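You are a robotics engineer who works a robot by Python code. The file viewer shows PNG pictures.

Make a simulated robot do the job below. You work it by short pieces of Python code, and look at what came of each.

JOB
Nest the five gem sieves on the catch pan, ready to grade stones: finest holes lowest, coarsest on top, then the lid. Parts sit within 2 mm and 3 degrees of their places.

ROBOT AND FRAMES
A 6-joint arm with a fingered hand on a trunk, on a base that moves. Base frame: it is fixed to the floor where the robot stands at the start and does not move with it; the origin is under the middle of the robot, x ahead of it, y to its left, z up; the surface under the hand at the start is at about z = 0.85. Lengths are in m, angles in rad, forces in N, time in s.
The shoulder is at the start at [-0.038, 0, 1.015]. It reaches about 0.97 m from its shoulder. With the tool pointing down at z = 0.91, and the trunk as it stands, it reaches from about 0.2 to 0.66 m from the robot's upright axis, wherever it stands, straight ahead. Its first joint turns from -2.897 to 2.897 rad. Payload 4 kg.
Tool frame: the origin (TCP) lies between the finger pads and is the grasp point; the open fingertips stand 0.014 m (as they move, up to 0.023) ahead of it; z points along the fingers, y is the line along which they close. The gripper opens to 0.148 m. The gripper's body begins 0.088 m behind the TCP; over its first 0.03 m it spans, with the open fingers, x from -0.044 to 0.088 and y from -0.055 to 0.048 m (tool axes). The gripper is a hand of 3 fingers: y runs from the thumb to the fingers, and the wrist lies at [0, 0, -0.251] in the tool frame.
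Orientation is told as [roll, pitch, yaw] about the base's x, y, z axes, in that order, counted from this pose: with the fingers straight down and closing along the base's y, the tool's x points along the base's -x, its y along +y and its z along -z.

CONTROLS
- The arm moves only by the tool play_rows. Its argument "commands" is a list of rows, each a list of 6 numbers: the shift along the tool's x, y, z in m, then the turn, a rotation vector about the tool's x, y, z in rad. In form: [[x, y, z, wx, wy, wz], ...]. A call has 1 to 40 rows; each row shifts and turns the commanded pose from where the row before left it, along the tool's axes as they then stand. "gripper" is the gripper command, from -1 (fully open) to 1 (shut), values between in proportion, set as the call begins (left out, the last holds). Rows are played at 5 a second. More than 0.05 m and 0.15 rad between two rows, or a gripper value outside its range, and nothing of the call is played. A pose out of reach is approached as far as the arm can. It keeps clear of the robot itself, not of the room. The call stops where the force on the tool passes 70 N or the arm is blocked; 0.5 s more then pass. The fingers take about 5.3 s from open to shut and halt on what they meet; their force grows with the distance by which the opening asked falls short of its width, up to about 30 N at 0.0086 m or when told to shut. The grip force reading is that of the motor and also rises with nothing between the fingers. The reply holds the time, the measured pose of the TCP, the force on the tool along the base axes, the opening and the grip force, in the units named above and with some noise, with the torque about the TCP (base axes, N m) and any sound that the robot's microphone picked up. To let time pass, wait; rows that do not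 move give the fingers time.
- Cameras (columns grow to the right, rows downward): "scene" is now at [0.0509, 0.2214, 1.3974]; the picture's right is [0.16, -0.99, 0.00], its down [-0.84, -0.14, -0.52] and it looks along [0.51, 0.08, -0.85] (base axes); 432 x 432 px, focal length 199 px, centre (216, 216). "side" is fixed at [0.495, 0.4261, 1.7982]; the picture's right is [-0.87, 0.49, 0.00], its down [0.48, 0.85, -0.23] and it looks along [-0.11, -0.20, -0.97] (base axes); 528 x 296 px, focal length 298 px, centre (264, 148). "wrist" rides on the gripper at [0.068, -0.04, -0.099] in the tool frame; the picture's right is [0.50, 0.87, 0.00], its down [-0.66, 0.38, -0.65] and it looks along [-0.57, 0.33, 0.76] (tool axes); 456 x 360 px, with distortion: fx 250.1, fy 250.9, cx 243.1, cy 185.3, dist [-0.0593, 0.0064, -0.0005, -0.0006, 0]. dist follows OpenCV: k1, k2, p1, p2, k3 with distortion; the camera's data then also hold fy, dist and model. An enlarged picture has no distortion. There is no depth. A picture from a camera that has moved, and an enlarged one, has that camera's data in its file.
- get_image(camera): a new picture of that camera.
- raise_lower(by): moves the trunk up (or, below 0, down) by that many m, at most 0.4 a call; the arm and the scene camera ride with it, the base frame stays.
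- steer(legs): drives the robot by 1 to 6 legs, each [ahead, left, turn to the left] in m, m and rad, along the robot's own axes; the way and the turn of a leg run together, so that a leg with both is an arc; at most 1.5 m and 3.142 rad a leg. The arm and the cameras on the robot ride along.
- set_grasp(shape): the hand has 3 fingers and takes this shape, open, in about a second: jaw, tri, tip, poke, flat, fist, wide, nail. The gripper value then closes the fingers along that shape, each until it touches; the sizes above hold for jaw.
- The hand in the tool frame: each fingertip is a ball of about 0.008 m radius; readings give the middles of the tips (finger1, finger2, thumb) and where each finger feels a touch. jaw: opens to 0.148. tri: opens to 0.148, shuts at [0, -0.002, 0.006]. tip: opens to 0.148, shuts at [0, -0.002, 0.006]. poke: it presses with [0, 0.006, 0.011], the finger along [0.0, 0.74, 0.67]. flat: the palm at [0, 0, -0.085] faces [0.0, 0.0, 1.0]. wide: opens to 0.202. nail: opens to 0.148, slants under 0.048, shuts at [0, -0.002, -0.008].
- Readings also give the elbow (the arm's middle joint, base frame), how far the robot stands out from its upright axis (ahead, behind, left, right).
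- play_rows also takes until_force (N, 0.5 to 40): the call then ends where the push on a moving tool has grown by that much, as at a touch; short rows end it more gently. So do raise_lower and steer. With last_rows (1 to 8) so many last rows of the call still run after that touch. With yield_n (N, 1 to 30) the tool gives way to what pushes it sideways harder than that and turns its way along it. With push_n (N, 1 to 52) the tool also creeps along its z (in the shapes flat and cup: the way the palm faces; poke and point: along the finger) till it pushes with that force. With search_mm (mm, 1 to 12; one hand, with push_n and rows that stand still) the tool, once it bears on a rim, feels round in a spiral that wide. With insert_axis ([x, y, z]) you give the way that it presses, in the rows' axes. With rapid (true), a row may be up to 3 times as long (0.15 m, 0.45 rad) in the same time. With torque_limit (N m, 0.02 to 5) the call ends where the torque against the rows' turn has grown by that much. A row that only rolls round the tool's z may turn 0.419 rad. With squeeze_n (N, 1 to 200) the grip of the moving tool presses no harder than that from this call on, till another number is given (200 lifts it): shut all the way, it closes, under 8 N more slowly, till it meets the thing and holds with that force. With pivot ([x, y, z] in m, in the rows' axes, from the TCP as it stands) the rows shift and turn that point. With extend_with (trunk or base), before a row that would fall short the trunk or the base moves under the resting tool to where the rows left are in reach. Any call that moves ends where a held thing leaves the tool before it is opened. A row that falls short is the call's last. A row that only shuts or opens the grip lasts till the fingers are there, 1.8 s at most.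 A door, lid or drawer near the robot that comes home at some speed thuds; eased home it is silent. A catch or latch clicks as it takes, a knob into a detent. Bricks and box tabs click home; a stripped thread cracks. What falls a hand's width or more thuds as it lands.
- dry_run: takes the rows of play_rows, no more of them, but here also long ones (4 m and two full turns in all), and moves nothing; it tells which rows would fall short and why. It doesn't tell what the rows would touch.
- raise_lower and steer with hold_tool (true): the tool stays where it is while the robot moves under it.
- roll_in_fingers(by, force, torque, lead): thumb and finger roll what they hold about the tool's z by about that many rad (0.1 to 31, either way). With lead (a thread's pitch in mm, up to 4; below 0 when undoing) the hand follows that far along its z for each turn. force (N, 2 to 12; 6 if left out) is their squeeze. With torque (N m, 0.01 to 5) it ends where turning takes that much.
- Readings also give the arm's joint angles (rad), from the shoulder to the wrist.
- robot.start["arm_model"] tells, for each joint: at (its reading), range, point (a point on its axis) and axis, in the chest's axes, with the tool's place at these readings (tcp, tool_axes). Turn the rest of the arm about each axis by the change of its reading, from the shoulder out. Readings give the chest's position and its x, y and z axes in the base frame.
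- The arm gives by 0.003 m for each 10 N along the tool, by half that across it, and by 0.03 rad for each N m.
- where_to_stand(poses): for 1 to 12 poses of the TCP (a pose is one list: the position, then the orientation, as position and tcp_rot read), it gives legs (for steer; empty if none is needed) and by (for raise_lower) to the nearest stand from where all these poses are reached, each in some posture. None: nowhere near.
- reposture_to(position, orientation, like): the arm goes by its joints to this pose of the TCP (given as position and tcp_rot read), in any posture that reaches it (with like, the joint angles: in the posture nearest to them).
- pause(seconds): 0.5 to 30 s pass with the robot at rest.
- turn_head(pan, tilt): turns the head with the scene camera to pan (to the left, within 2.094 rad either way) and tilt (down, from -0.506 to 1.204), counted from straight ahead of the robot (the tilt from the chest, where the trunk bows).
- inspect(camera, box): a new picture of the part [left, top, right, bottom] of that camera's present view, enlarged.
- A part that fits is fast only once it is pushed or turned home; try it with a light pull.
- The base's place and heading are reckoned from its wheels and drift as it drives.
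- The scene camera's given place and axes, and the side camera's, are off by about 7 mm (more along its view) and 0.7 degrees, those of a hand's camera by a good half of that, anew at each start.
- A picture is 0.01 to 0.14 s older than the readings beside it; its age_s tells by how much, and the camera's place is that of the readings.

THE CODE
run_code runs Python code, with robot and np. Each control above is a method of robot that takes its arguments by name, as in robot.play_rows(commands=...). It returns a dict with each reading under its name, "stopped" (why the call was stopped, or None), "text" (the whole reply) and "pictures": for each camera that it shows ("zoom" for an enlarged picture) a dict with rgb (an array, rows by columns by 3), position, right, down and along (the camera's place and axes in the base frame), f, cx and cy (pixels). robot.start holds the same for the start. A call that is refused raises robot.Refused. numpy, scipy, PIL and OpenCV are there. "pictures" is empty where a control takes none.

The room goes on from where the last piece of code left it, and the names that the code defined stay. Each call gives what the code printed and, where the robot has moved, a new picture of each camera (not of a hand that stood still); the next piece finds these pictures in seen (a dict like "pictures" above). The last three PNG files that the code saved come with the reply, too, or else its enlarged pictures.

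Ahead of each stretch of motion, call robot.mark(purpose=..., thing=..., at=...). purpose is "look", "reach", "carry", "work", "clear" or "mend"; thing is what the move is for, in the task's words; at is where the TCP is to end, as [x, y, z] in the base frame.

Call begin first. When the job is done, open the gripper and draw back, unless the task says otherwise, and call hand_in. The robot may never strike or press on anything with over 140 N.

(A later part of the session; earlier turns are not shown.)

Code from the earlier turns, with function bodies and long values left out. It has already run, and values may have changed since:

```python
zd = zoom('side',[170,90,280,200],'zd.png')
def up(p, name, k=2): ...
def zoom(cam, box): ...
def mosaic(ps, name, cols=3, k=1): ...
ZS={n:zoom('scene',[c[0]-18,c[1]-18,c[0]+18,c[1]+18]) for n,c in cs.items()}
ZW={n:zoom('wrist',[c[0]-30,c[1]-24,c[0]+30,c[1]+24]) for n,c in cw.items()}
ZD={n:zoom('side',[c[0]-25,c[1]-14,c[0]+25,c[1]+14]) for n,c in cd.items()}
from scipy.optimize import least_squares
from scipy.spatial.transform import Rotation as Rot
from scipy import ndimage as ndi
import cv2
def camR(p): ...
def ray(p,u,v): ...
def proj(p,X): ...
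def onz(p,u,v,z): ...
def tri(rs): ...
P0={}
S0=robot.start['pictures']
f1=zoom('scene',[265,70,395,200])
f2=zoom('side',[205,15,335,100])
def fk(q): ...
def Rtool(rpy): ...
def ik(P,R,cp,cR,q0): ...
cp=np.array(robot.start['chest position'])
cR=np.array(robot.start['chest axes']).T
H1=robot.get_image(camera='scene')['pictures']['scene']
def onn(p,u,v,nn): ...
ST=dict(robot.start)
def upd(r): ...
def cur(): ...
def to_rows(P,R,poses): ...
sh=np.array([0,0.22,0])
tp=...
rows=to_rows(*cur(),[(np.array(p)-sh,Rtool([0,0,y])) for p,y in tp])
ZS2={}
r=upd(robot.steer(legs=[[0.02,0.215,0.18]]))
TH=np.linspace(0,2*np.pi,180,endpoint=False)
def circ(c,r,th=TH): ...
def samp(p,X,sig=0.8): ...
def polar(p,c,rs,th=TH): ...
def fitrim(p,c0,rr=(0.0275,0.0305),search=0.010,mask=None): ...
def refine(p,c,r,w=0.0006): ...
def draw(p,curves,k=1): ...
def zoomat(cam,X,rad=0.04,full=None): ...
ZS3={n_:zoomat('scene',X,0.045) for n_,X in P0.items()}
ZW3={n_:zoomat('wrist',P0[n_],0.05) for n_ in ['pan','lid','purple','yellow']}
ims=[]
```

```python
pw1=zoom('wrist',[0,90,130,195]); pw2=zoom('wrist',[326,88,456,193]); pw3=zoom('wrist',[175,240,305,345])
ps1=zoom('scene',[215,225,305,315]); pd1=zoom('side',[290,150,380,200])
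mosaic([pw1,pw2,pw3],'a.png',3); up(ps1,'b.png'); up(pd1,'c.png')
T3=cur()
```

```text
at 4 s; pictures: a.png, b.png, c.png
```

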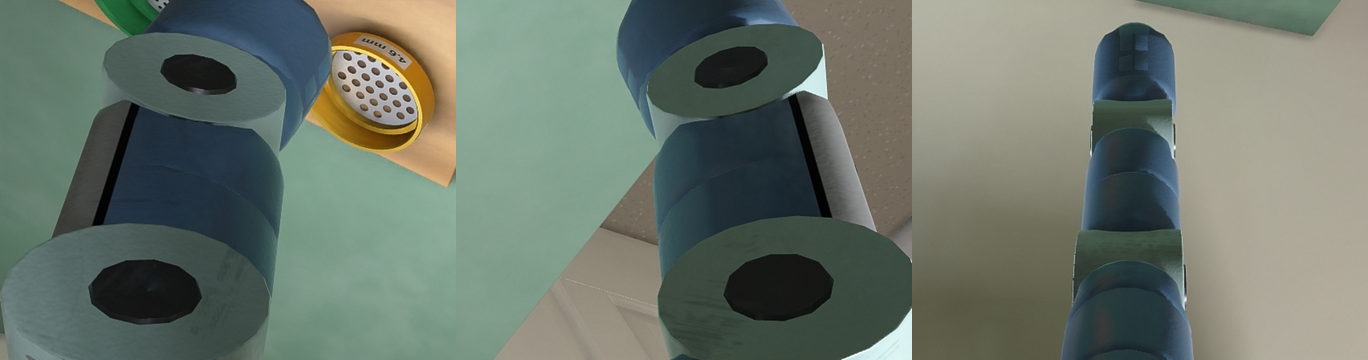

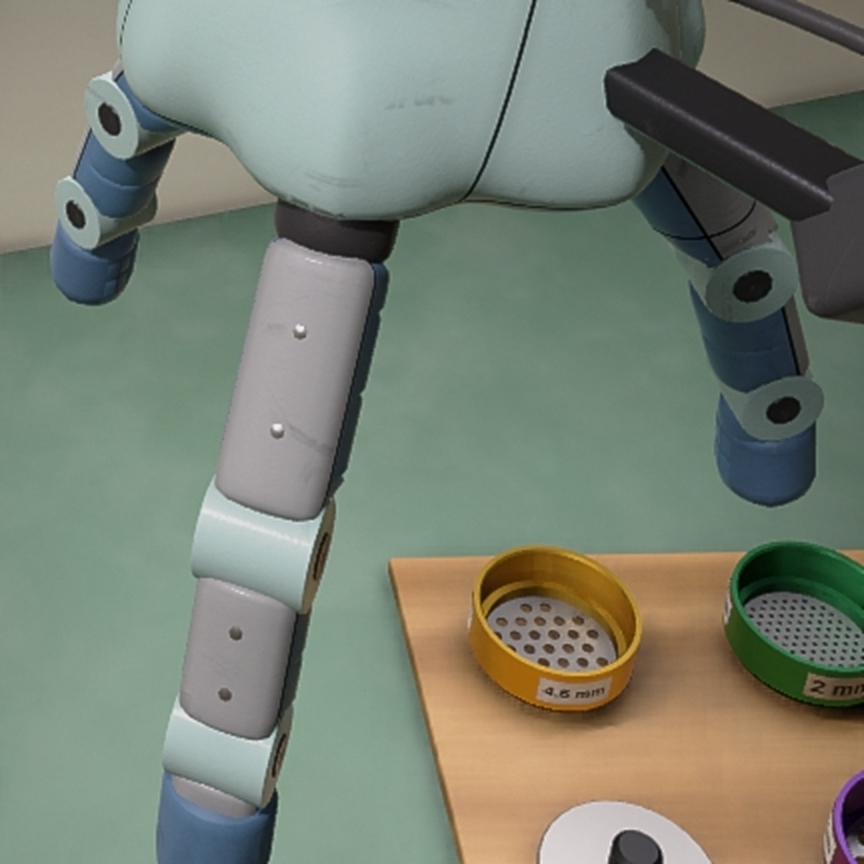

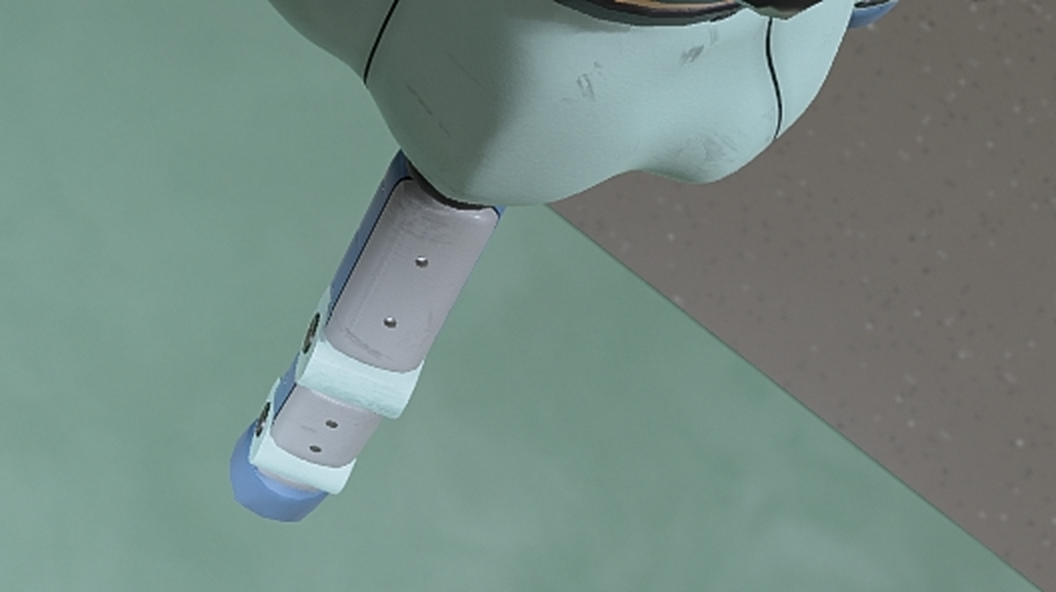

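```python
KIN=0.937
def fit2(p,c0,rr=(0.0285,0.0303),search=0.014,ks=(1,KIN)):
    z=c0[2]; res=0.0002; L=rr[1]+search+0.002; g=np.arange(-L,L,res)
    X=np.stack([*np.meshgrid(c0[0]+g,c0[1]+g,indexing='ij'),np.full((len(g),len(g)),z)],-1)
    I=samp(p,X); I=np.where(np.isnan(I),np.nanmean(I),I)
    gx=np.stack([ndi.gaussian_filter(I[...,k],1,order=(1,0)) for k in range(3)],-1); gy=np.stack([ndi.gaussian_filter(I[...,k],1,order=(0,1)) for k in range(3)],-1)
    m=int(search/res); i0=int(round(L/res)); rs=np.arange(rr[0],rr[1],res)
    acc=np.zeros((len(rs),2*m+1,2*m+1))
    for t in TH[::2]:
        G=np.minimum(np.linalg.norm(gx*np.cos(t)+gy*np.sin(t),axis=-1),20)**0.5
        for k,r in enumerate(rs):
          for kk in ks:
            a=i0+int(round(kk*r*np.cos(t)/res)); b=i0+int(round(kk*r*np.sin(t)/res)); acc[k]+=G[a-m:a+m+1,b-m:b+m+1]
    k,a,b=np.unravel_index(acc.argmax(),acc.shape)
    c=np.array([c0[0]+g[i0+a-m],c0[1]+g[i0+b-m],z]); r=np.array([rs[k]*kk for kk in ks]); w=0.0006
    for it in range(4):
        PT=[]
        for r_ in r:
            rs=r_+np.linspace(-w,w,49); I=polar(p,c,rs)
            G=np.linalg.norm(np.gradient(ndi.gaussian_filter1d(np.nan_to_num(I),3,axis=1,mode='nearest'),axis=1),axis=-1)
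            j=G.argmax(1); ok=(j>5)&(j<43)&(G.max(1)>0.25)&~np.isnan(I).any((1,2))
            PT.append(np.c_[c[0]+rs[j]*np.cos(TH),c[1]+rs[j]*np.sin(TH)][ok])
        s=least_squares(lambda x:np.concatenate([(np.hypot(*(q-x[:2]).T)-x[2+i])*1e4 for i,q in enumerate(PT)]),np.r_[c[:2],r],loss='cauchy',f_scale=1.0,x_scale=1e-3)
        c[:2]=s.x[:2]; r=s.x[2:]
    return c,r,(np.abs(s.fun)<1.5).sum()/len(TH)/len(ks)
P0['red'][2]=0.8855; P0['pan'][2]=0.887
OBS=[]
for tag,Z,cam,pre in (('s3',ZS3,'scene',0),('w3',ZW3,'wrist',0),('w0',ZW,'wrist',1),('s0',ZS,'scene',1),('s2',ZS2,'scene',1),('d',ZD,'side',0)):
    for n_,p in Z.items():
        p['cam']=cam; p['pre']=pre
        p['fit']=fit2(p,P0[n_]) if n_!='lid' else fit2(p,P0[n_],rr=(0.0279,0.0288),ks=(1,))
        print(tag,n_,*p['fit'])
        if p['fit'][2]>0.5: OBS.append((n_,p))
T0=(np.array(robot.start['position']),Rtool(robot.start['tcp_rot']))
for p,cam,pre,T in ((pw1,'wrist',0,T3),(pw2,'wrist',0,T3),(pw3,'wrist',0,T3),(ps1,'scene',0,T3),(pd1,'side',0,T3),(f1,'scene',1,T0),(f2,'side',0,T0)):
    p['cam']=cam; p['pre']=pre; p['tcp']=T; p['tpre']=T is T0
PINS=[(pw1,-90,1,(145,290.5),(198.5,73.5),1),(pw2,30,-1,(323,286),(275,66.5),1),(pw3,150,1,(161,284),(178,139),1),(pw3,150,-1,(274,284),(263,139),1),
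(ps1,150,-1,(109,118),(75,214),2),(ps1,-90,1,(752,286),(783,410),2),(ps1,30,-1,(323,555),(282,756),2),(pd1,150,1,(311,332),(263,418),2),
(f1,150,-1,(177,215),(117,311),2),(f1,-90,1,(696,423),(662,543),2),(f1,30,-1,(277,546),(189,698),2),(f2,150,-1,(341,413),(327,488),2),(f2,30,1,(638,261),(666,313),2)]
ON=['green','red','yellow','purple','blue','lid','pan']
CI={'wrist':0,'scene':6,'side':12}
def odo(x,P,R):
    Rz=Rot.from_rotvec(x[21:24]).as_matrix(); return Rz@P+x[18:21],Rz@R
def corr(p,x=None):
    x=XB if x is None else x
    i=CI[p['cam']]; R=camR(p); P=p['position']+R@x[i:i+3]; R=R@Rot.from_rotvec(x[i+3:i+6]).as_matrix()
    if p.get('pre'): P,R=odo(x,P,R)
    q=dict(p); q.update(position=P,right=R[:,0],down=R[:,1],along=R[:,2]); return q
def objs(x):
    return {n_:np.r_[x[30+2*i:32+2*i], x[44] if i<5 else x[40+i]] for i,n_ in enumerate(ON)}
def onzv(p,uv,z):
    d=np.c_[(uv[:,0]-p['cx'])/p['f'],(uv[:,1]-p['cy'])/p['f'],np.ones(len(uv))]@camR(p).T
    return p['position']+d*((z-p['position'][2])/d[:,2])[:,None]
def resid(x,verbose=False):
    O=objs(x); out=[]
    for n_,p in OBS:
        if '_uv' not in p: p['_uv']=proj(p,circ(p['fit'][0],p['fit'][1][0] if n_=='lid' else p['fit'][1].sum()/(1+KIN),TH[::45]))
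        X=onzv(corr(p,x),p['_uv'],O[n_][2]); e=np.hypot(*(X-O[n_])[:,:2].T)-(x[48] if n_=='lid' else x[47])
        out.append(e/0.0002)
        if verbose: print(n_,p['cam'],p.get('pre'),(e*1e3).round(2))
    for p,ph,s,a,b,k in PINS:
        ph=np.radians(ph); P,R=p['tcp']
        if p['tpre']: P,R=odo(x,P,R)
        q=corr(p,x)
        for uv,(r,w,z) in ((a,x[24:27]),(b,x[27:30])):
            X=P+R@np.array([r*np.cos(ph)-s*w*np.sin(ph),r*np.sin(ph)+s*w*np.cos(ph),z])
            e=(proj(q,X)[0]-np.array(uv)/k)/q['f']*((X-q['position'])@q['along']); out.append(e/0.0005)
            if verbose: print('pin',p['cam'],(e*1e3).round(2))
    out.append(x[:24]/np.r_[[0.003]*3,[0.006]*3,[0.006]*3,[0.01]*3,[0.008]*3,[0.012]*3,0.006,0.006,0.001,0.001,0.001,0.01])
    return np.concatenate(out)
x0=np.r_[np.zeros(24),0.075,0.01,-0.04,0.082,0.009,-0.012,np.concatenate([P0[n_][:2] for n_ in ON]),0.8855,0.8704,0.887,0.0293,0.0283]
def solve(x0):
    s=least_squares(resid,x0,loss='soft_l1',x_scale=1e-3); sd=np.sqrt(np.diag(np.linalg.inv(s.jac.T@s.jac))); return s.x,sd
XB,sd=solve(x0); resid(XB,True)
print(XB[:30].reshape(-1,6)); print(sd[:30].reshape(-1,6)); O=objs(XB); print(O,XB[47:],sd[30:])
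```

```text
s3 yellow [0.5473 0.2661 0.8857] [0.0298 0.0279] 0.775
s3 green [0.5573 0.171  0.8857] [0.0298 0.0279] 0.6611111111111111
s3 red [0.566  0.0773 0.8855] [0.0298 0.028 ] 0.5972222222222222
s3 lid [0.451  0.2567 0.8704] [0.0286] 0.8611111111111112
s3 purple [0.4607 0.1616 0.8854] [0.0297 0.0278] 0.8055555555555556
s3 blue [0.473  0.0804 0.8855] [0.0298 0.0279] 0.6805555555555556
s3 pan [0.4948 0.5435 0.887 ] [0.0294 0.0273] 0.5194444444444445
w3 pan [0.4803 0.5362 0.887 ] [0.029  0.0265] 0.5638888888888889
w3 lid [0.4403 0.2539 0.8704] [0.0282] 0.9833333333333333
w3 purple [0.4507 0.1605 0.8854] [0.0293 0.0274] 0.8916666666666667
w3 yellow [0.5343 0.2646 0.8857] [0.0292 0.0274] 0.6777777777777778
w0 yellow [0.5307 0.2617 0.8857] [0.0292 0.0274] 0.9416666666666667
w0 green [0.5415 0.1683 0.8857] [0.0292 0.0274] 0.8722222222222222
w0 red [0.551  0.0764 0.8855] [0.0293 0.0274] 0.8638888888888889
w0 lid [0.4364 0.251  0.8704] [0.0282] 0.9833333333333333
w0 purple [0.4471 0.1577 0.8854] [0.0293 0.0274] 0.9083333333333333
w0 blue [0.4601 0.0778 0.8855] [0.0293 0.0274] 0.8472222222222222
w0 pan [0.4763 0.533  0.887 ] [0.0286 0.0265] 0.36944444444444446
s0 yellow [0.5409 0.2678 0.8857] [0.0295 0.0277] 0.7277777777777777
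s0 green [0.5507 0.1736 0.8857] [0.0295 0.0277] 0.5916666666666667
s0 red [0.5593 0.0805 0.8855] [0.0298 0.028 ] 0.42777777777777776
s0 lid [0.4454 0.2579 0.8704] [0.0284] 0.85
s0 purple [0.455  0.1639 0.8854] [0.0295 0.0276] 0.8
s0 blue [0.4673 0.0836 0.8855] [0.0295 0.0276] 0.7555555555555555
s0 pan [0.4888 0.5422 0.887 ] [0.0292 0.0269] 0.5277777777777778
s2 yellow [0.546  0.2642 0.8857] [0.0297 0.0279] 0.7722222222222223
s2 green [0.5559 0.1693 0.8857] [0.0298 0.0279] 0.725
s2 red [0.5646 0.0753 0.8855] [0.0301 0.0283] 0.3333333333333333
s2 lid [0.4498 0.2544 0.8704] [0.0286] 0.9
s2 purple [0.4596 0.1596 0.8854] [0.0297 0.0278] 0.8027777777777778
s2 blue [0.472  0.0787 0.8855] [0.0298 0.0279] 0.4166666666666667
s2 pan [0.4935 0.5405 0.887 ] [0.0294 0.0271] 0.48055555555555557
d yellow [0.5363 0.2616 0.8857] [0.0294 0.0275] 0.9777777777777777
d green [0.546  0.1675 0.8857] [0.0294 0.0275] 0.8777777777777778
d red [0.5544 0.075  0.8855] [0.0294 0.0275] 0.775
d lid [0.4414 0.2517 0.8704] [0.0283] 0.9888888888888889
d purple [0.451  0.1578 0.8854] [0.0294 0.0275] 0.975
d blue [0.4633 0.0775 0.8855] [0.0294 0.0275] 0.8611111111111112
d pan [0.4849 0.5359 0.887 ] [0.0291 0.0274] 0.9472222222222222
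yellow scene 0 [ 0.11  0.39 -0.1  -0.02]
green scene 0 [ 0.05  0.21 -0.17  0.02]
red scene 0 [ 0.06  0.   -0.09  0.3 ]
lid scene 0 [-0.04  0.31 -0.12 -0.21]
purple scene 0 [-0.1   0.22  0.01 -0.05]
blue scene 0 [-0.12  0.11  0.12  0.14]
pan scene 0 [-0.05  0.71 -0.67 -1.08]
pan wrist 0 [-0.72 -0.91 -0.12  0.21]
lid wrist 0 [ 0.02 -0.3  -0.09  0.24]
purple wrist 0 [-0.03 -0.1  -0.08 -0.03]
yellow wrist 0 [-0.44 -0.22  0.33  0.16]
yellow wrist 1 [-0.02  0.28  0.09 -0.11]
green wrist 1 [ 0.01  0.16 -0.03 -0.14]
red wrist 1 [ 0.04  0.18 -0.04 -0.17]
lid wrist 1 [-0.02  0.14  0.02 -0.07]
purple wrist 1 [ 0.16  0.04 -0.13  0.04]
blue wrist 1 [ 0.22 -0.03 -0.27 -0.  ]
yellow scene 1 [-0.09  0.01 -0.03  0.23]
green scene 1 [-0.13  0.03 -0.02  0.19]
lid scene 1 [-0.03  0.   -0.15  0.1 ]
purple scene 1 [-0.13  0.1  -0.02  0.05]
blue scene 1 [-0.19  0.14  0.01 -0.01]
pan scene 1 [-0.11 -0.1  -0.91 -0.57]
yellow scene 1 [ 0.09  0.01 -0.02  0.38]
green scene 1 [-0.   -0.22  0.04  0.54]
lid scene 1 [-0.15  0.01  0.15  0.24]
purple scene 1 [-0.21 -0.21  0.23  0.45]
yellow side 0 [ 0.14  0.09 -0.12 -0.04]
green side 0 [-0.04  0.07  0.06 -0.01]
red side 0 [-0.13 -0.02  0.15  0.09]
lid side 0 [ 0.03  0.04  0.   -0.03]
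purple side 0 [ 0.2   0.15 -0.08 -0.03]
blue side 0 [0.08 0.02 0.03 0.1 ]
pan side 0 [-0.29 -0.3  -0.02 -0.02]
pin wrist [-0.59  0.06]
pin wrist [0.06 0.1 ]
pin wrist [-0.47 -0.29]
pin wrist [ 0.11 -0.6 ]
pin wrist [0.55 0.93]
pin wrist [0.72 0.8 ]
pin wrist [-0.27  0.74]
pin wrist [-0.11  0.61]
pin scene [0.3  0.41]
pin scene [-0.1   0.07]
pin scene [ 0.11 -0.44]
pin scene [-0.38 -0.17]
pin scene [ 0.05 -0.25]
pin scene [-0.12 -0.2 ]
pin side [ 0.47 -0.94]
pin side [ 0.13 -0.12]
pin scene [0.11 1.18]
pin scene [-0.09  0.88]
pin scene [0.33 0.58]
pin scene [-0.34  1.  ]
pin scene [0.16 0.63]
pin scene [ 0.72 -0.84]
pin side [-0.13  0.45]
pin side [-0.48  0.82]
pin side [-0.13  0.34]
pin side [0.32 0.26]
[[ 0.0063  0.0022 -0.007  -0.0006 -0.0051  0.0105]
 [ 0.0028  0.002  -0.0083 -0.0073  0.      0.0032]
 [ 0.0045  0.0021  0.0005  0.0048  0.0069  0.0033]
 [ 0.0003  0.0037 -0.0006 -0.0001 -0.0008 -0.0005]
 [ 0.0657  0.0089 -0.0531  0.0776  0.0082 -0.0214]]
[[0.0004 0.0008 0.0008 0.0013 0.0018 0.0009]
 [0.0005 0.0008 0.0003 0.0013 0.0014 0.0006]
 [0.0014 0.0016 0.0009 0.0019 0.002  0.0018]
 [0.0011 0.0009 0.0007 0.0008 0.001  0.0009]
 [0.0003 0.0002 0.0011 0.0003 0.0002 0.0012]]
{'green': array([0.5344, 0.1729, 0.8946]), 'red': array([0.5424, 0.0815, 0.8946]), 'yellow': array([0.5251, 0.2659, 0.8946]), 'purple': array([0.4402, 0.1636, 0.8946]), 'blue': array([0.4521, 0.0842, 0.8946]), 'lid': array([0.4312, 0.2565, 0.8795]), 'pan': array([0.4758, 0.5379, 0.8944])} [0.029 0.028] [0.001  0.0006 0.0011 0.0008 0.0009 0.0005 0.0008 0.0006 0.0009 0.0008 0.0008 0.0005 0.0008 0.0006 0.002  0.002  0.002  0.0001 0.0001]
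at 4 s; pictures: none, as the robot has not moved
```

```python
def path(pts,rad=0.03):
    pts=[np.array(p,float) for p in pts]; out=[pts[0]]
    for i in range(1,len(pts)-1):
        a,b,c=pts[i-1:i+2]; la=np.linalg.norm(b-a); lc=np.linalg.norm(c-b)
        ri=rad[i-1] if isinstance(rad,(list,tuple)) else rad
        ra,rc=ri if isinstance(ri,tuple) else (ri,ri)
        s=b+(a-b)/la*min(ra,la*(1 if i==1 else .5)); e=b+(c-b)/lc*min(rc,lc*(1 if i==len(pts)-2 else .5))
        for t in np.linspace(0,1,30): out.append((1-t)**2*s+2*t*(1-t)*b+t*t*e)
    out.append(pts[-1]); out=np.array(out); s=np.r_[0,np.cumsum(np.linalg.norm(np.diff(out,axis=0),axis=1))]
    return out,s
def plan(wps,rpy=None,rad=0.03,vmax=0.2,acc=0.25,turn=(0,1),nmin=2,Rend=None):
    P,R=cur(); pts,s=path([P]+list(wps),rad); L=s[-1]
    R1=Rend if Rend is not None else (R if rpy is None else Rtool(rpy)); rv=Rot.from_matrix(R.T@R1).as_rotvec()
    v=min(vmax,np.sqrt(L*acc)); ta=v/acc; T=L/v+ta; N=max(int(np.ceil(T*5)),nmin)
    poses=[]
    for k in range(1,N+1):
        t=T*k/N; d=0.5*acc*t*t if t<ta else (L-0.5*acc*(T-t)**2 if t>T-ta else 0.5*v*ta+v*(t-ta))
        u=np.clip((d/L-turn[0])/(turn[1]-turn[0]),0,1)
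        poses.append((np.array([np.interp(d,s,pts[:,i]) for i in range(3)]),R@Rot.from_rotvec(rv*u).as_matrix()))
    return to_rows(P,R,poses)
def brief(r):
    skip=('elbow','trunk','robot x','stands','chest axes','head','shape')
    print('\n'.join(l for l in r['text'].split('\n') if not l.startswith(skip)))
def play(rows,**kw):
    r=upd(robot.play_rows(commands=rows,**kw)); brief(r); return r
def gv(w): return 1-2*w/0.148
YP=np.radians(-24); YS=np.radians(25)
tgt=np.r_[O['green'][:2],0.935]
rows=plan([tgt+[0,0,0.06],tgt],[0,0,YP],rad=[(0.15,0.06)])
print(len(rows),robot.dry_run(commands=rows)['text'])
robot.mark(purpose='reach',thing='green 2 mm sieve',at=[float(v) for v in np.r_[tgt[:2],0.89]])
r=play(rows,gripper=gv(0.078))
```

```text
14 every row is in reach
fingertips at the last pose, as now bent (base frame): [[0.486, 0.239, 0.928], [0.616, 0.181, 0.928], [0.501, 0.097, 0.928]]
time_s: 7.4
position: [0.5347, 0.1729, 0.9341]
tcp_rot: [-0.001, 0.004, -0.423]
force: [-0.5, 0.1, 0.0]
wrist_torque: [0.01, -0.02, 0.0]
width: 0.0779
gripper_force: 0.1
fingertips: [[0.0409, 0.0239, 0.0053], [-0.0415, 0.022, 0.0062], [0.0001, -0.0472, 0.0064]]
joint angles: [0.262, 0.419, 0.0, 1.417, 0.056, 1.124, -1.25]
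joints allow a turn about the tool's z of: [4.189, -1.745]
chest position: [-0.0646, 0.202, 1.021]
at 7 s; pictures: scene, wrist, side
```

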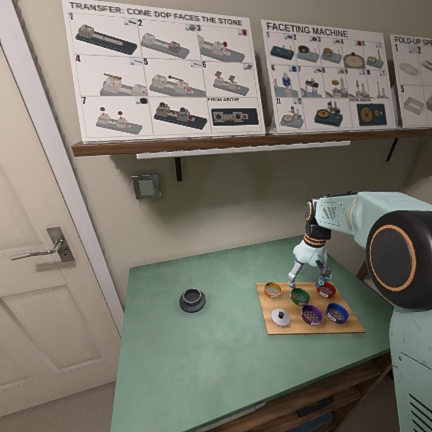

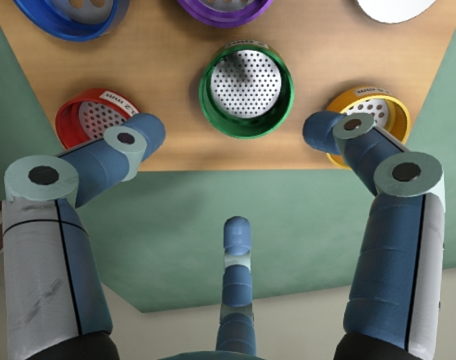

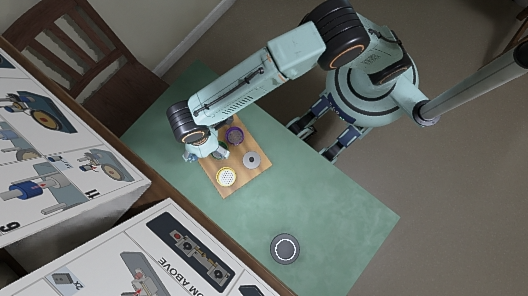

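```python
W4={n_:zoomat('wrist',O[n_],0.04) for n_ in ['green','red','yellow']}
S4=zoomat('scene',O['green']+[0,0,0.03],0.07)
ims=[]
for n_,p in W4.items():
    p['fit']=fit2(p,O[n_]-[0,0,0.005],rr=(0.027,0.031)); print(n_,*p['fit'])
    print('   corr',*fit2(corr(p),O[n_],rr=(0.027,0.031)))
    ims.append(draw(p,[circ(p['fit'][0],r_,TH[::3]) for r_ in p['fit'][1]]))
mosaic(ims,'a.png'); up(S4,'b.png')
```

```text
green [0.5214 0.1728 0.8896] [0.0267 0.0251] 0.125
   corr [0.5207 0.1818 0.8946] [0.0293 0.0271] 0.11666666666666667
red [0.5492 0.0781 0.8896] [0.0282 0.0264] 0.45
   corr [0.5456 0.0825 0.8946] [0.0284 0.0266] 0.43333333333333335
yellow [0.5299 0.256  0.8896] [0.028  0.0262] 0.5638888888888889
   corr [0.5285 0.2629 0.8946] [0.0284 0.0266] 0.5444444444444444
at 7 s; pictures: a.png, b.png
```

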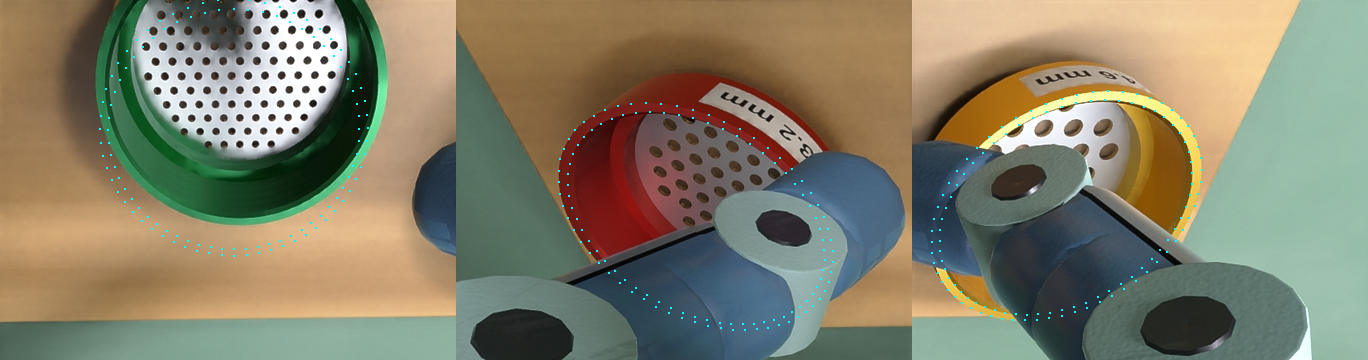

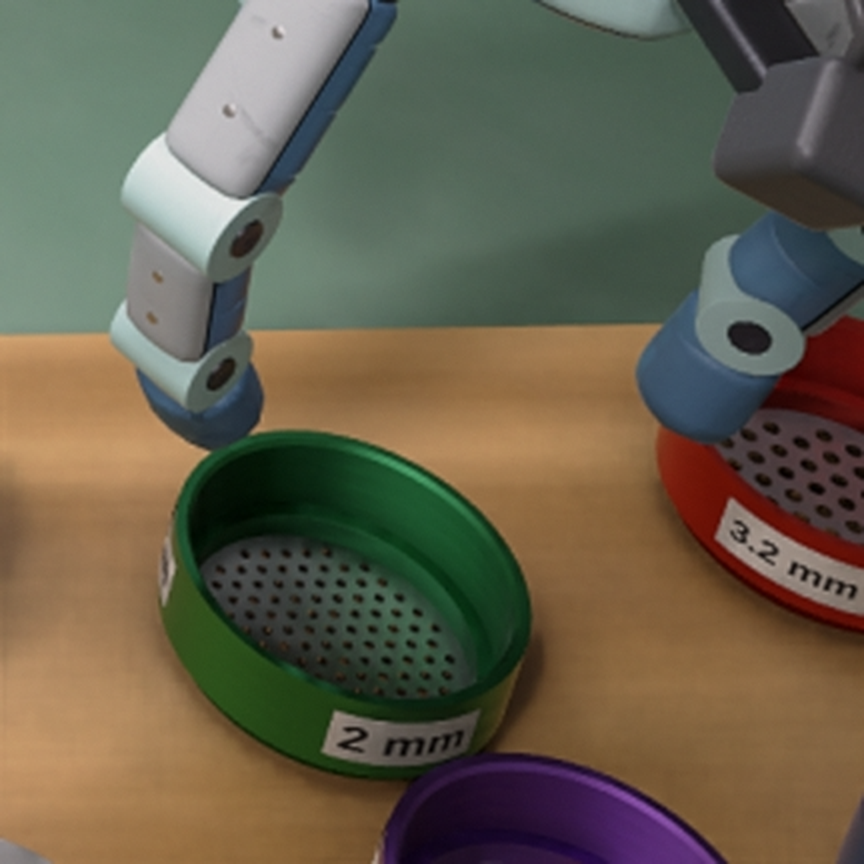

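```python
G=O['green']+[-0.02,0,-0.004]
p=zoomat('wrist',G,0.045); W4['green']=p; p['fit']=fit2(p,G,rr=(0.027,0.031)); print(*p['fit']); print('corr',*fit2(corr(p),G,rr=(0.027,0.031)))
ims=[draw(p,[circ(p['fit'][0],r_,TH[::3]) for r_ in p['fit'][1]])]
S5={}
for n_ in ON:
    c=ZS3[n_]['fit'][0]+([-0.02,0,0] if n_=='green' else [0,0,0])
    q=zoomat('scene',c,0.045); q['fit']=fit2(q,c) if n_!='lid' else fit2(q,c,rr=(0.0279,0.0288),ks=(1,)); S5[n_]=q
    print(n_,q['fit'][0]-ZS3[n_]['fit'][0],q['fit'][1:]); ims.append(draw(q,[circ(q['fit'][0],q['fit'][1][0],TH[::3])]))
mosaic(ims,'a.png',4)
```

```text
[0.5119 0.1733 0.8906] [0.0278 0.0261] 0.8888888888888888
corr [0.5112 0.1795 0.8906] [0.0292 0.0273] 0.8944444444444445
green [-0.0295  0.0075  0.    ] (array([0.0297, 0.0279]), np.float64(0.6))
red [-0.     -0.0001  0.    ] (array([0.0299, 0.028 ]), np.float64(0.3638888888888889))
yellow [-0.     -0.0002  0.    ] (array([0.0298, 0.0279]), np.float64(0.7666666666666667))
purple [-0.0002 -0.0002  0.    ] (array([0.0298, 0.0279]), np.float64(0.7305555555555555))
blue [-0.     -0.0002  0.    ] (array([0.0297, 0.0279]), np.float64(0.6722222222222223))
lid [-0.     -0.0002  0.    ] (array([0.0286]), np.float64(0.7777777777777778))
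pan [0. 0. 0.] (array([0.0293, 0.0273]), np.float64(0.5027777777777778))
at 7 s; pictures: a.png
```

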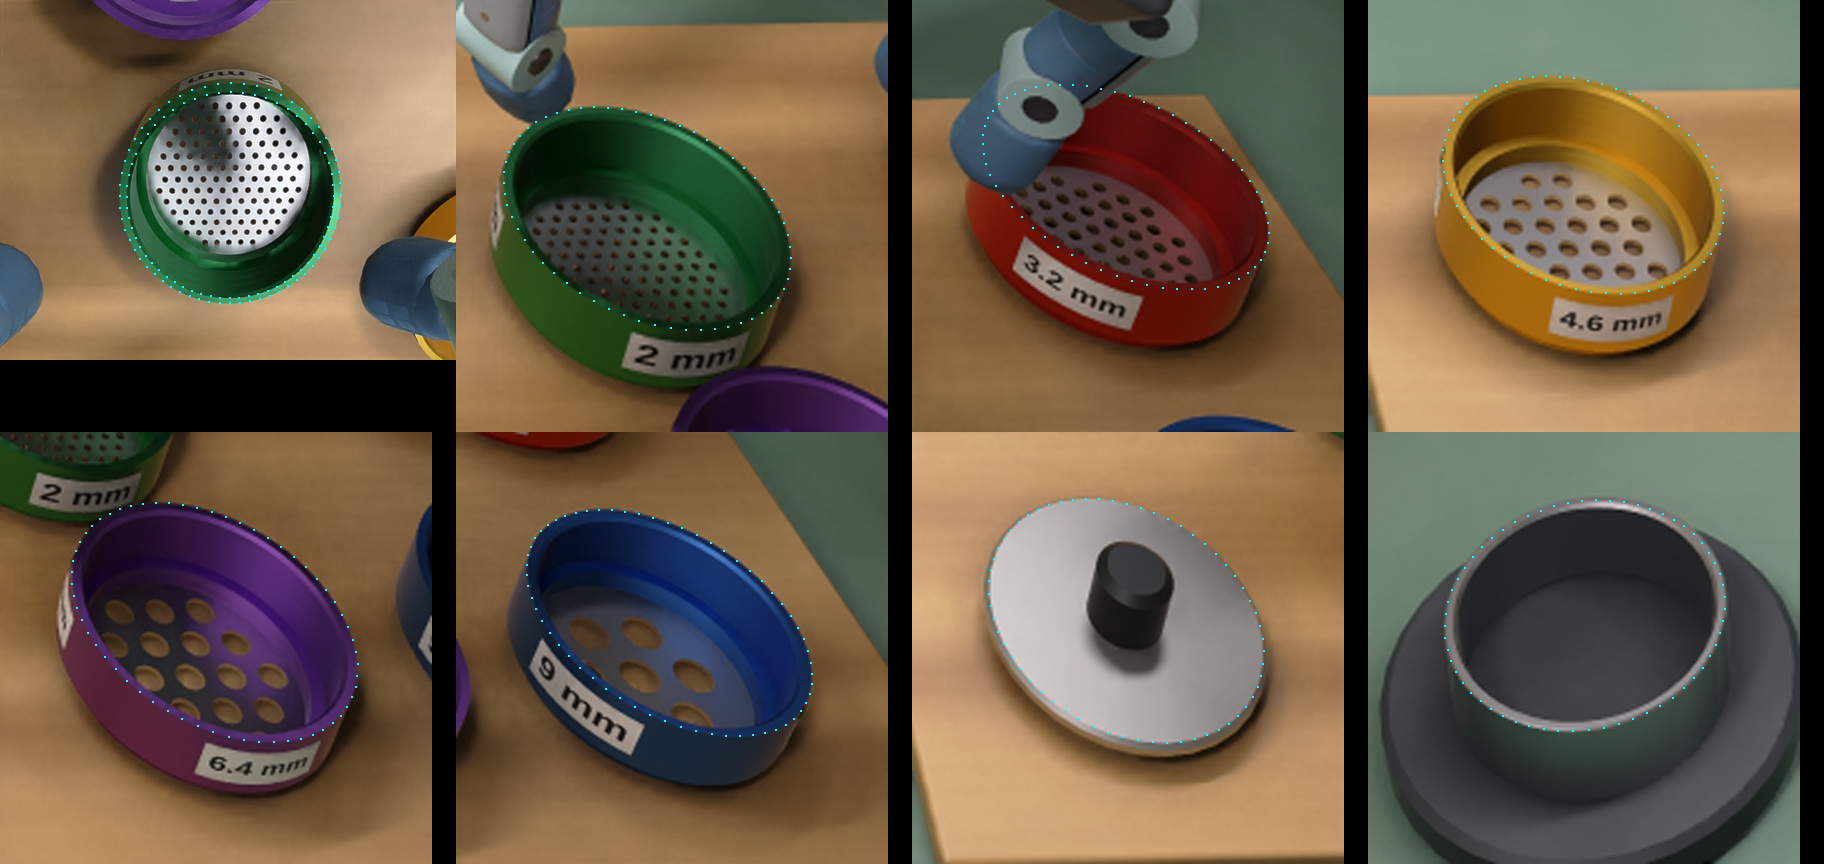

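```python
EXTRA=['green2']
def objs(x):
    o={n_:np.r_[x[30+2*i:32+2*i], x[44] if i<5 else x[40+i]] for i,n_ in enumerate(ON)}
    for i,n_ in enumerate(EXTRA): o[n_]=x[49+3*i:52+3*i]
    return o
resid0=resid
def resid(x,verbose=False):
    return np.r_[resid0(x,verbose),(x[51]-x[44])/0.0001]
OBS+= [('green2',W4['green']),('green2',S5['green']),('red',W4['red']),('yellow',W4['yellow'])]
XB,sd=solve(np.r_[XB,0.508,0.18,0.892]); resid(XB,True)
print(XB[:30].reshape(-1,6)); print(sd[:30].reshape(-1,6)); O=objs(XB); print(O,XB[47:],sd[30:])
```

```text
yellow scene 0 [ 0.21  0.45 -0.2  -0.09]
green scene 0 [ 0.09  0.21 -0.21  0.  ]
red scene 0 [-0.11 -0.02  0.08  0.32]
lid scene 0 [ 0.07  0.43 -0.25 -0.35]
purple scene 0 [-0.04  0.35 -0.06 -0.19]
blue scene 0 [-0.14  0.17  0.14  0.08]
pan scene 0 [-0.13  0.4  -0.73 -0.9 ]
pan wrist 0 [-0.67 -0.85 -0.1   0.13]
lid wrist 0 [-0.01 -0.22  0.11  0.26]
purple wrist 0 [-0.08 -0.23  0.17  0.21]
yellow wrist 0 [-0.09 -0.18  0.25  0.26]
yellow wrist 1 [-0.01  0.44  0.2  -0.29]
green wrist 1 [ 0.15  0.3  -0.06 -0.28]
red wrist 1 [ 0.18  0.29 -0.04 -0.26]
lid wrist 1 [-0.09  0.06  0.12 -0.03]
purple wrist 1 [ 0.18  0.05 -0.1  -0.01]
blue wrist 1 [ 0.31 -0.04 -0.29 -0.01]
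yellow scene 1 [ 0.04  0.16 -0.13  0.14]
green scene 1 [-0.14  0.04  0.    0.21]
lid scene 1 [ 0.03  0.13 -0.18  0.02]
purple scene 1 [-0.15  0.13  0.02  0.04]
blue scene 1 [-0.35  0.07  0.16  0.04]
pan scene 1 [-0.03 -0.13 -1.03 -0.51]
yellow scene 1 [-0.12 -0.28  0.08  0.55]
green scene 1 [-0.16 -0.37  0.08  0.58]
lid scene 1 [-0.13 -0.33  0.02  0.46]
purple scene 1 [-0.14 -0.36  0.05  0.48]
yellow side 0 [ 0.05  0.13  0.02 -0.07]
green side 0 [-0.02  0.02  0.08  0.02]
red side 0 [-0.16 -0.1   0.22  0.14]
lid side 0 [ 0.02  0.06 -0.02 -0.07]
purple side 0 [ 0.22  0.16 -0.13 -0.09]
blue side 0 [ 0.16  0.   -0.08  0.05]
pan side 0 [-0.3  -0.31 -0.03 -0.02]
green2 wrist None [-0.03 -0.   -0.03 -0.12]
green2 scene None [-0.09  0.01 -0.09  0.13]
red wrist None [ 0.47  0.16 -0.09  0.05]
yellow wrist None [ 0.02 -0.15 -0.1   0.04]
pin wrist [-0.53  0.31]
pin wrist [0.13 0.09]
pin wrist [0.33 0.41]
pin wrist [ 1.06 -0.02]
pin wrist [0.45 1.53]
pin wrist [0.7 1.3]
pin wrist [-0.02  1.4 ]
pin wrist [0.07 1.17]
pin scene [0.78 0.46]
pin scene [0.43 0.08]
pin scene [ 0.72 -0.05]
pin scene [0.27 0.25]
pin scene [ 0.39 -0.15]
pin scene [ 0.07 -0.06]
pin side [ 0.78 -0.96]
pin side [ 0.58 -0.28]
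pin scene [-0.08  1.63]
pin scene [-0.1   1.21]
pin scene [-0.27  0.92]
pin scene [-0.8   1.25]
pin scene [-0.24  0.73]
pin scene [ 0.33 -0.9 ]
pin side [-0.07  0.45]
pin side [-0.39  0.57]
pin side [-0.44  0.71]
pin side [0.17 0.38]
[[ 0.0057 -0.0013 -0.0039 -0.0028 -0.0037  0.0062]
 [ 0.0031  0.0053 -0.0079 -0.007  -0.0032  0.0012]
 [ 0.0058  0.0006 -0.0014  0.0003  0.0014 -0.0015]
 [ 0.0024  0.     -0.0014 -0.0002 -0.0006  0.0008]
 [ 0.0659  0.0091 -0.0491  0.078   0.0083 -0.0173]]
[[0.0003 0.0006 0.0005 0.0007 0.001  0.0006]
 [0.0005 0.0006 0.0002 0.0009 0.0008 0.0005]
 [0.0014 0.0016 0.0008 0.0018 0.0017 0.0013]
 [0.001  0.0007 0.0007 0.0008 0.0009 0.0009]
 [0.0003 0.0002 0.0008 0.0003 0.0002 0.0008]]
{'green': array([0.5402, 0.1714, 0.8853]), 'red': array([0.5489, 0.079 , 0.8853]), 'yellow': array([0.5303, 0.2654, 0.8853]), 'purple': array([0.4449, 0.1614, 0.8853]), 'blue': array([0.4573, 0.0812, 0.8853]), 'lid': array([0.4353, 0.2555, 0.87  ]), 'pan': array([0.4787, 0.5405, 0.886 ]), 'green2': array([0.5113, 0.1788, 0.8853])} [0.0294 0.0284 0.5113 0.1788 0.8853] [0.0004 0.0003 0.0004 0.0003 0.0004 0.0002 0.0004 0.0002 0.0004 0.0003 0.0004 0.0002 0.0006 0.0004 0.0009 0.0009 0.001  0.     0.0001 0.0004 0.0002
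 0.0009]
at 7 s; pictures: none, as the robot has not moved
```

```python
ims=[]
for n_,p in (('red',ZS3['red']),('yellow',ZS3['yellow']),('yellow',ZW['yellow'])):
    q=corr(p); c,r,_=fit2(q,O[n_]); 
    ims.append(draw(q,[circ(c-[0,0,0.022],r[0],TH[::3]),circ(c-[0,0,0.029],0.025,TH[::6])],2)[:800,:880])
mosaic(ims,'a.png',3,0.75)
# board corner near yellow
print(tri([ray(corr(ZS['yellow']),58,129),ray(corr(ZW['yellow']),302,312.5),ray(corr(ZS2['yellow']),48,117),ray(corr(ps1),389/2,559/2), ray(corr(dict(zd,cam='side')),261,292.5)]))
# knob top
print(tri([ray(corr(ZS['lid']),217.5,604-432),ray(corr(ZW['lid']),234.5,584-360),ray(corr(ZD['lid']),264.5,433.5-296)]))
# sieve plate: centre hole of blue
print(tri([ray(corr(ZS['blue']),1063-864,671-432),ray(corr(ZW['blue']),1158.5-912,524-360),ray(corr(ZD['blue']),1325-1056,458-296)]))
# table corners
sc0=corr(dict(S0['scene'],cam='scene',pre=1)); sd0=corr(dict(S0['side'],cam='side'))
print(tri([ray(sc0,70,275),ray(sd0,400,217)]),tri([ray(sc0,352,220),ray(sd0,198,59)]))
```

```text
(array([0.5699, 0.319 , 0.8622]), [np.float64(0.000634255217587449), np.float64(0.0003926681584108016), np.float64(0.0005501166092563918), np.float64(0.0012690459089322664), np.float64(0.000695703062407705)])
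(array([0.4352, 0.2555, 0.886 ]), [np.float64(0.00033978695543113093), np.float64(0.00029951156882583645), np.float64(6.18376257994987e-05)])
(array([0.4575, 0.0812, 0.8637]), [np.float64(0.00034483247561140887), np.float64(0.00018763350605905955), np.float64(0.000223948528259858)])
(array([0.1193, 0.6354, 0.8511]), [np.float64(0.00023405648615378865), np.float64(0.000234056486153713)]) (array([ 0.4245, -0.1596,  0.8467]), [np.float64(0.00039029204070237857), np.float64(0.0003902920407024818)])
at 7 s; pictures: a.png
```

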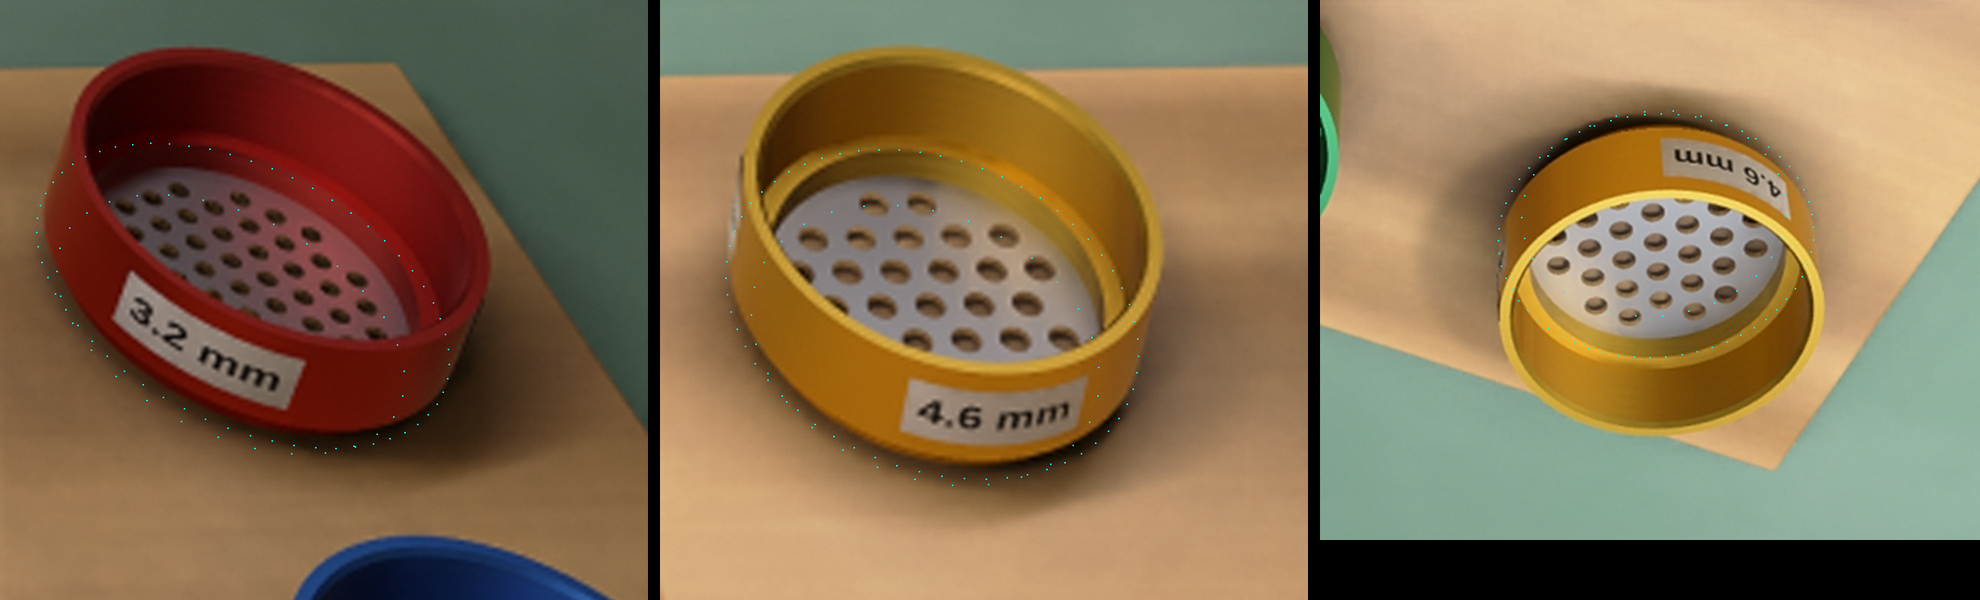

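```python
RS=XB[47]
def meas(cam,guess,lid=False,search=0.008,rad=0.04,fixz=False):
    full=corr(dict(robot.get_image(camera=cam)['pictures'][cam],cam=cam))
    p=zoomat(cam,guess,rad,full); q=corr(p); R_=XB[48] if lid else XB[47]
    c,r,s=fit2(q,np.array(guess,float),rr=(R_-0.001,R_+0.0011),search=search,ks=(1,) if lid else (1,KIN))
    rm=r[0] if lid else r.sum()/(1+KIN)
    p['_uv']=proj(q,circ(c,rm,TH[::45])); p['im']=draw(q,[circ(c,r_,TH[::3]) for r_ in r]); p['s']=s
    p['c']=c; p['c3']=q['position']+(c-q['position'])*R_/rm; p['q']=q
    print(cam,'on plane',c,'r',r,'by size',p['c3'],'score %.2f'%s)
    return p
def tipc():
    t=np.array(ST['fingertips']); A=2*(t[1:,:2]-t[0,:2]); b=(t[1:,:2]**2).sum(1)-(t[0,:2]**2).sum()
    c=np.linalg.solve(A,b); return c,np.linalg.norm(t[0,:2]-c)
ZG=0.883
g=np.r_[O['green2'][:2],ZG]
robot.mark(purpose='reach',thing='green 2 mm sieve',at=g.tolist())
r=play(plan([g+[0,0,0.036],g],[0,0,YP],rad=0.018,vmax=0.08,acc=0.15))
m=meas('wrist',O['green2']); P,R=cur(); print('in tool',R.T@(m['c3']-P),tipc())
if r['stopped'] is None and m['s']>0.5 and np.linalg.norm((m['c3']-P)[:2])<0.003:
    r=play([[0]*6]*5,gripper=1,squeeze_n=8)
    m=meas('wrist',O['green2']); P,R=cur(); print('in tool',R.T@(m['c3']-P),tipc())
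mosaic([m['im'],zoomat('scene',g,0.06)],'a.png',2,1.5)
```

```text
time_s: 9.1
position: [0.5121, 0.1777, 0.8827]
tcp_rot: [0.001, 0.006, -0.414]
force: [0.5, -0.2, 0.0]
wrist_torque: [-0.01, -0.02, -0.02]
width: 0.0779
gripper_force: 0.1
fingertips: [[0.0409, 0.0239, 0.0053], [-0.0415, 0.022, 0.0062], [0.0001, -0.0472, 0.0064]]
joint angles: [0.25, 0.421, 0.0, 1.578, 0.059, 0.962, -1.255]
joints allow a turn about the tool's z of: [4.189, -1.745]
chest position: [-0.0645, 0.202, 1.021]
wrist on plane [0.5095 0.1777 0.8853] r [0.0287 0.0269] by size [0.5113 0.1777 0.883 ] score 0.88
in tool [ 0.0008 -0.0003 -0.0003] (array([ 0.0002, -0.    ]), np.float64(0.04718213582245287))
time_s: 11.3
position: [0.5121, 0.1776, 0.8827]
tcp_rot: [0.001, 0.006, -0.414]
force: [0.1, 0.6, -0.5]
mean force: [-0.04, 0.06, 0.13]
wrist_torque: [0.01, 0.01, 0.0]
width: 0.053
gripper_force: 8.0
fingertips: [[0.0311, 0.0181, 0.0062], [-0.0302, 0.0176, 0.0062], [0.0002, -0.0339, 0.0057]]
touch: [[0.0258, 0.0153, 0.0064], [-0.0261, 0.0145, 0.0051], [-0.0006, -0.029, 0.0059]]
joint angles: [0.25, 0.421, 0.0, 1.578, 0.059, 0.962, -1.255]
joints allow a turn about the tool's z of: [4.189, -1.745]
chest position: [-0.0645, 0.202, 1.021]
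wrist on plane [0.5106 0.1796 0.8853] r [0.0288 0.027 ] by size [0.5121 0.1797 0.8834] score 0.85
in tool [ 0.0008  0.0019 -0.0007] (array([0.0006, 0.0011]), np.float64(0.034953026704593056))
at 11 s; pictures: scene, wrist, side, a.png
```

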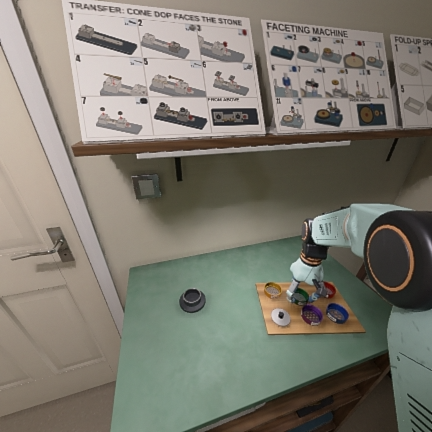

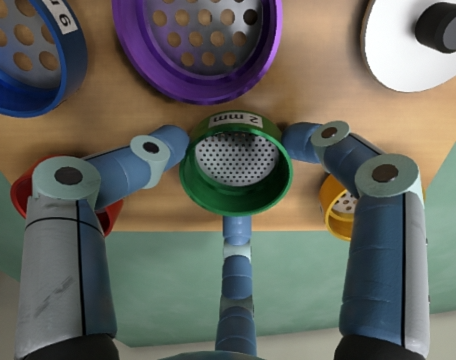

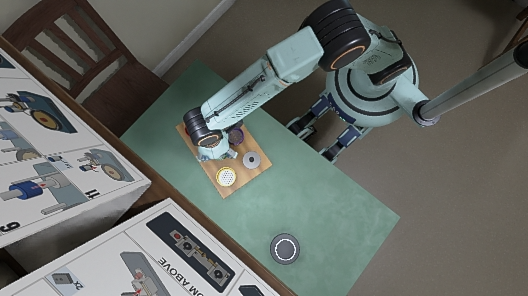

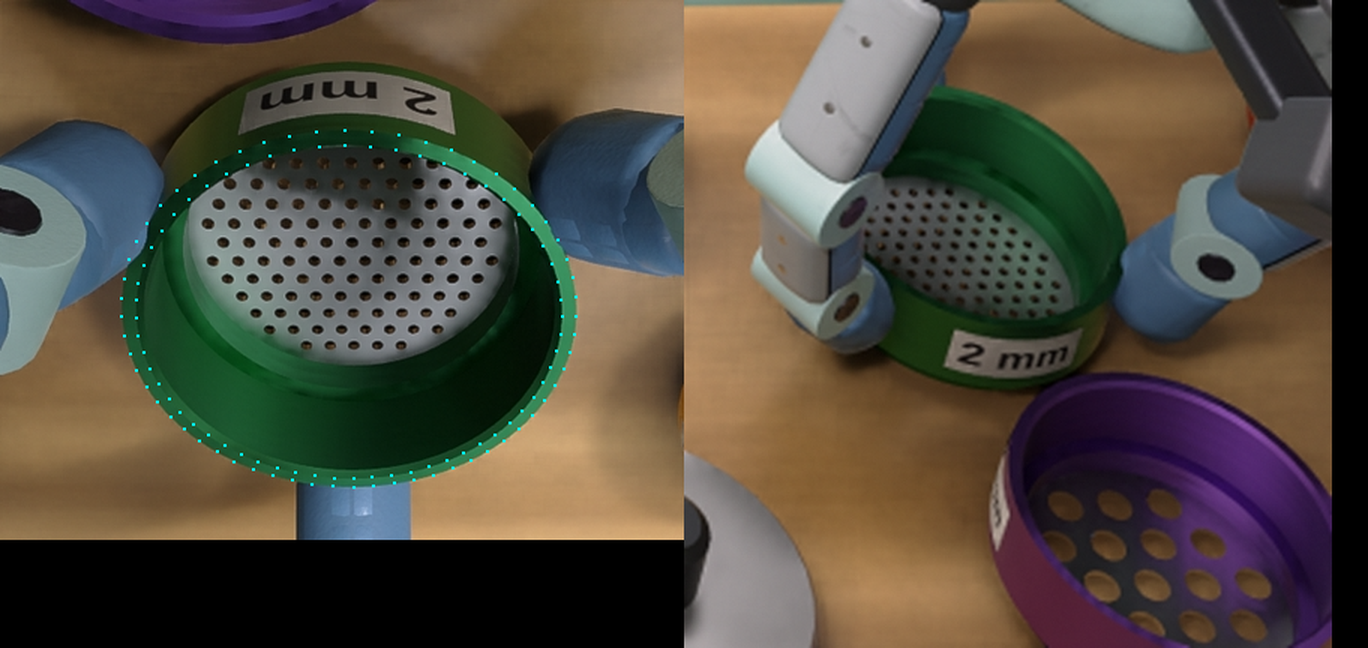

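```python
def Rz(a): return Rot.from_euler('z',a).as_matrix()
held=R.T@(m['c3']-P); held_pic=m
Rpl=Rz(YS-ST['tcp_rot'][2])@R
t=np.r_[O['pan'][:2]-(Rpl@held)[:2],0.924]
robot.mark(purpose='carry',thing='green 2 mm sieve onto the catch pan',at=[float(t[0]),float(t[1]),0.902])
rows=plan([np.r_[P[:2],0.955],np.r_[t[:2],0.955],t],Rend=Rpl,rad=[(0.04,0.05),(0.07,0.03)],turn=(0.1,0.92))
r=play(rows)
P,R=cur()
m=meas('wrist',P+R@held); print('in tool',R.T@(m['c3']-P),tipc())
mp=meas('wrist',O['pan']); ms=meas('scene',O['pan'],rad=0.05); mh=meas('scene',P+R@held,rad=0.05)
mosaic([m['im'],mp['im'],ms['im'],mh['im']],'a.png',2,1.7)
```

```text
time_s: 14.7
position: [0.4785, 0.542, 0.9226]
tcp_rot: [-0.003, -0.001, 0.434]
force: [0.4, 0.0, -0.7]
wrist_torque: [0.0, -0.01, -0.02]
width: 0.0532
gripper_force: 8.0
fingertips: [[0.0319, 0.0169, 0.006], [-0.0302, 0.0176, 0.0062], [0.0002, -0.0339, 0.0057]]
touch: [[0.0263, 0.0147, 0.0054], [-0.0252, 0.0147, 0.0059], [-0.0005, -0.0291, 0.0059]]
joint angles: [-0.424, 0.555, 0.0, 1.227, -0.089, 1.187, -1.374]
joints allow a turn about the tool's z of: [4.363, -1.571]
chest position: [-0.0645, 0.202, 1.021]
wrist on plane [0.4781 0.5403 0.9233] r [0.0296 0.0278] by size [0.4777 0.5398 0.9241] score 0.82
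in tool [ 0.0016 -0.0017 -0.0015] (array([0.0007, 0.0011]), np.float64(0.03500177597168018))
wrist on plane [0.4789 0.5393 0.886 ] r [0.0292 0.0271] by size [0.4795 0.54   0.8845] score 0.37
scene on plane [0.4796 0.5406 0.886 ] r [0.0288 0.027 ] by size [0.4887 0.543  0.8746] score 0.29
scene on plane [0.4793 0.5422 0.9233] r [0.0296 0.0277] by size [0.4762 0.5414 0.9269] score 0.51
at 15 s; pictures: scene, wrist, side, a.png
```

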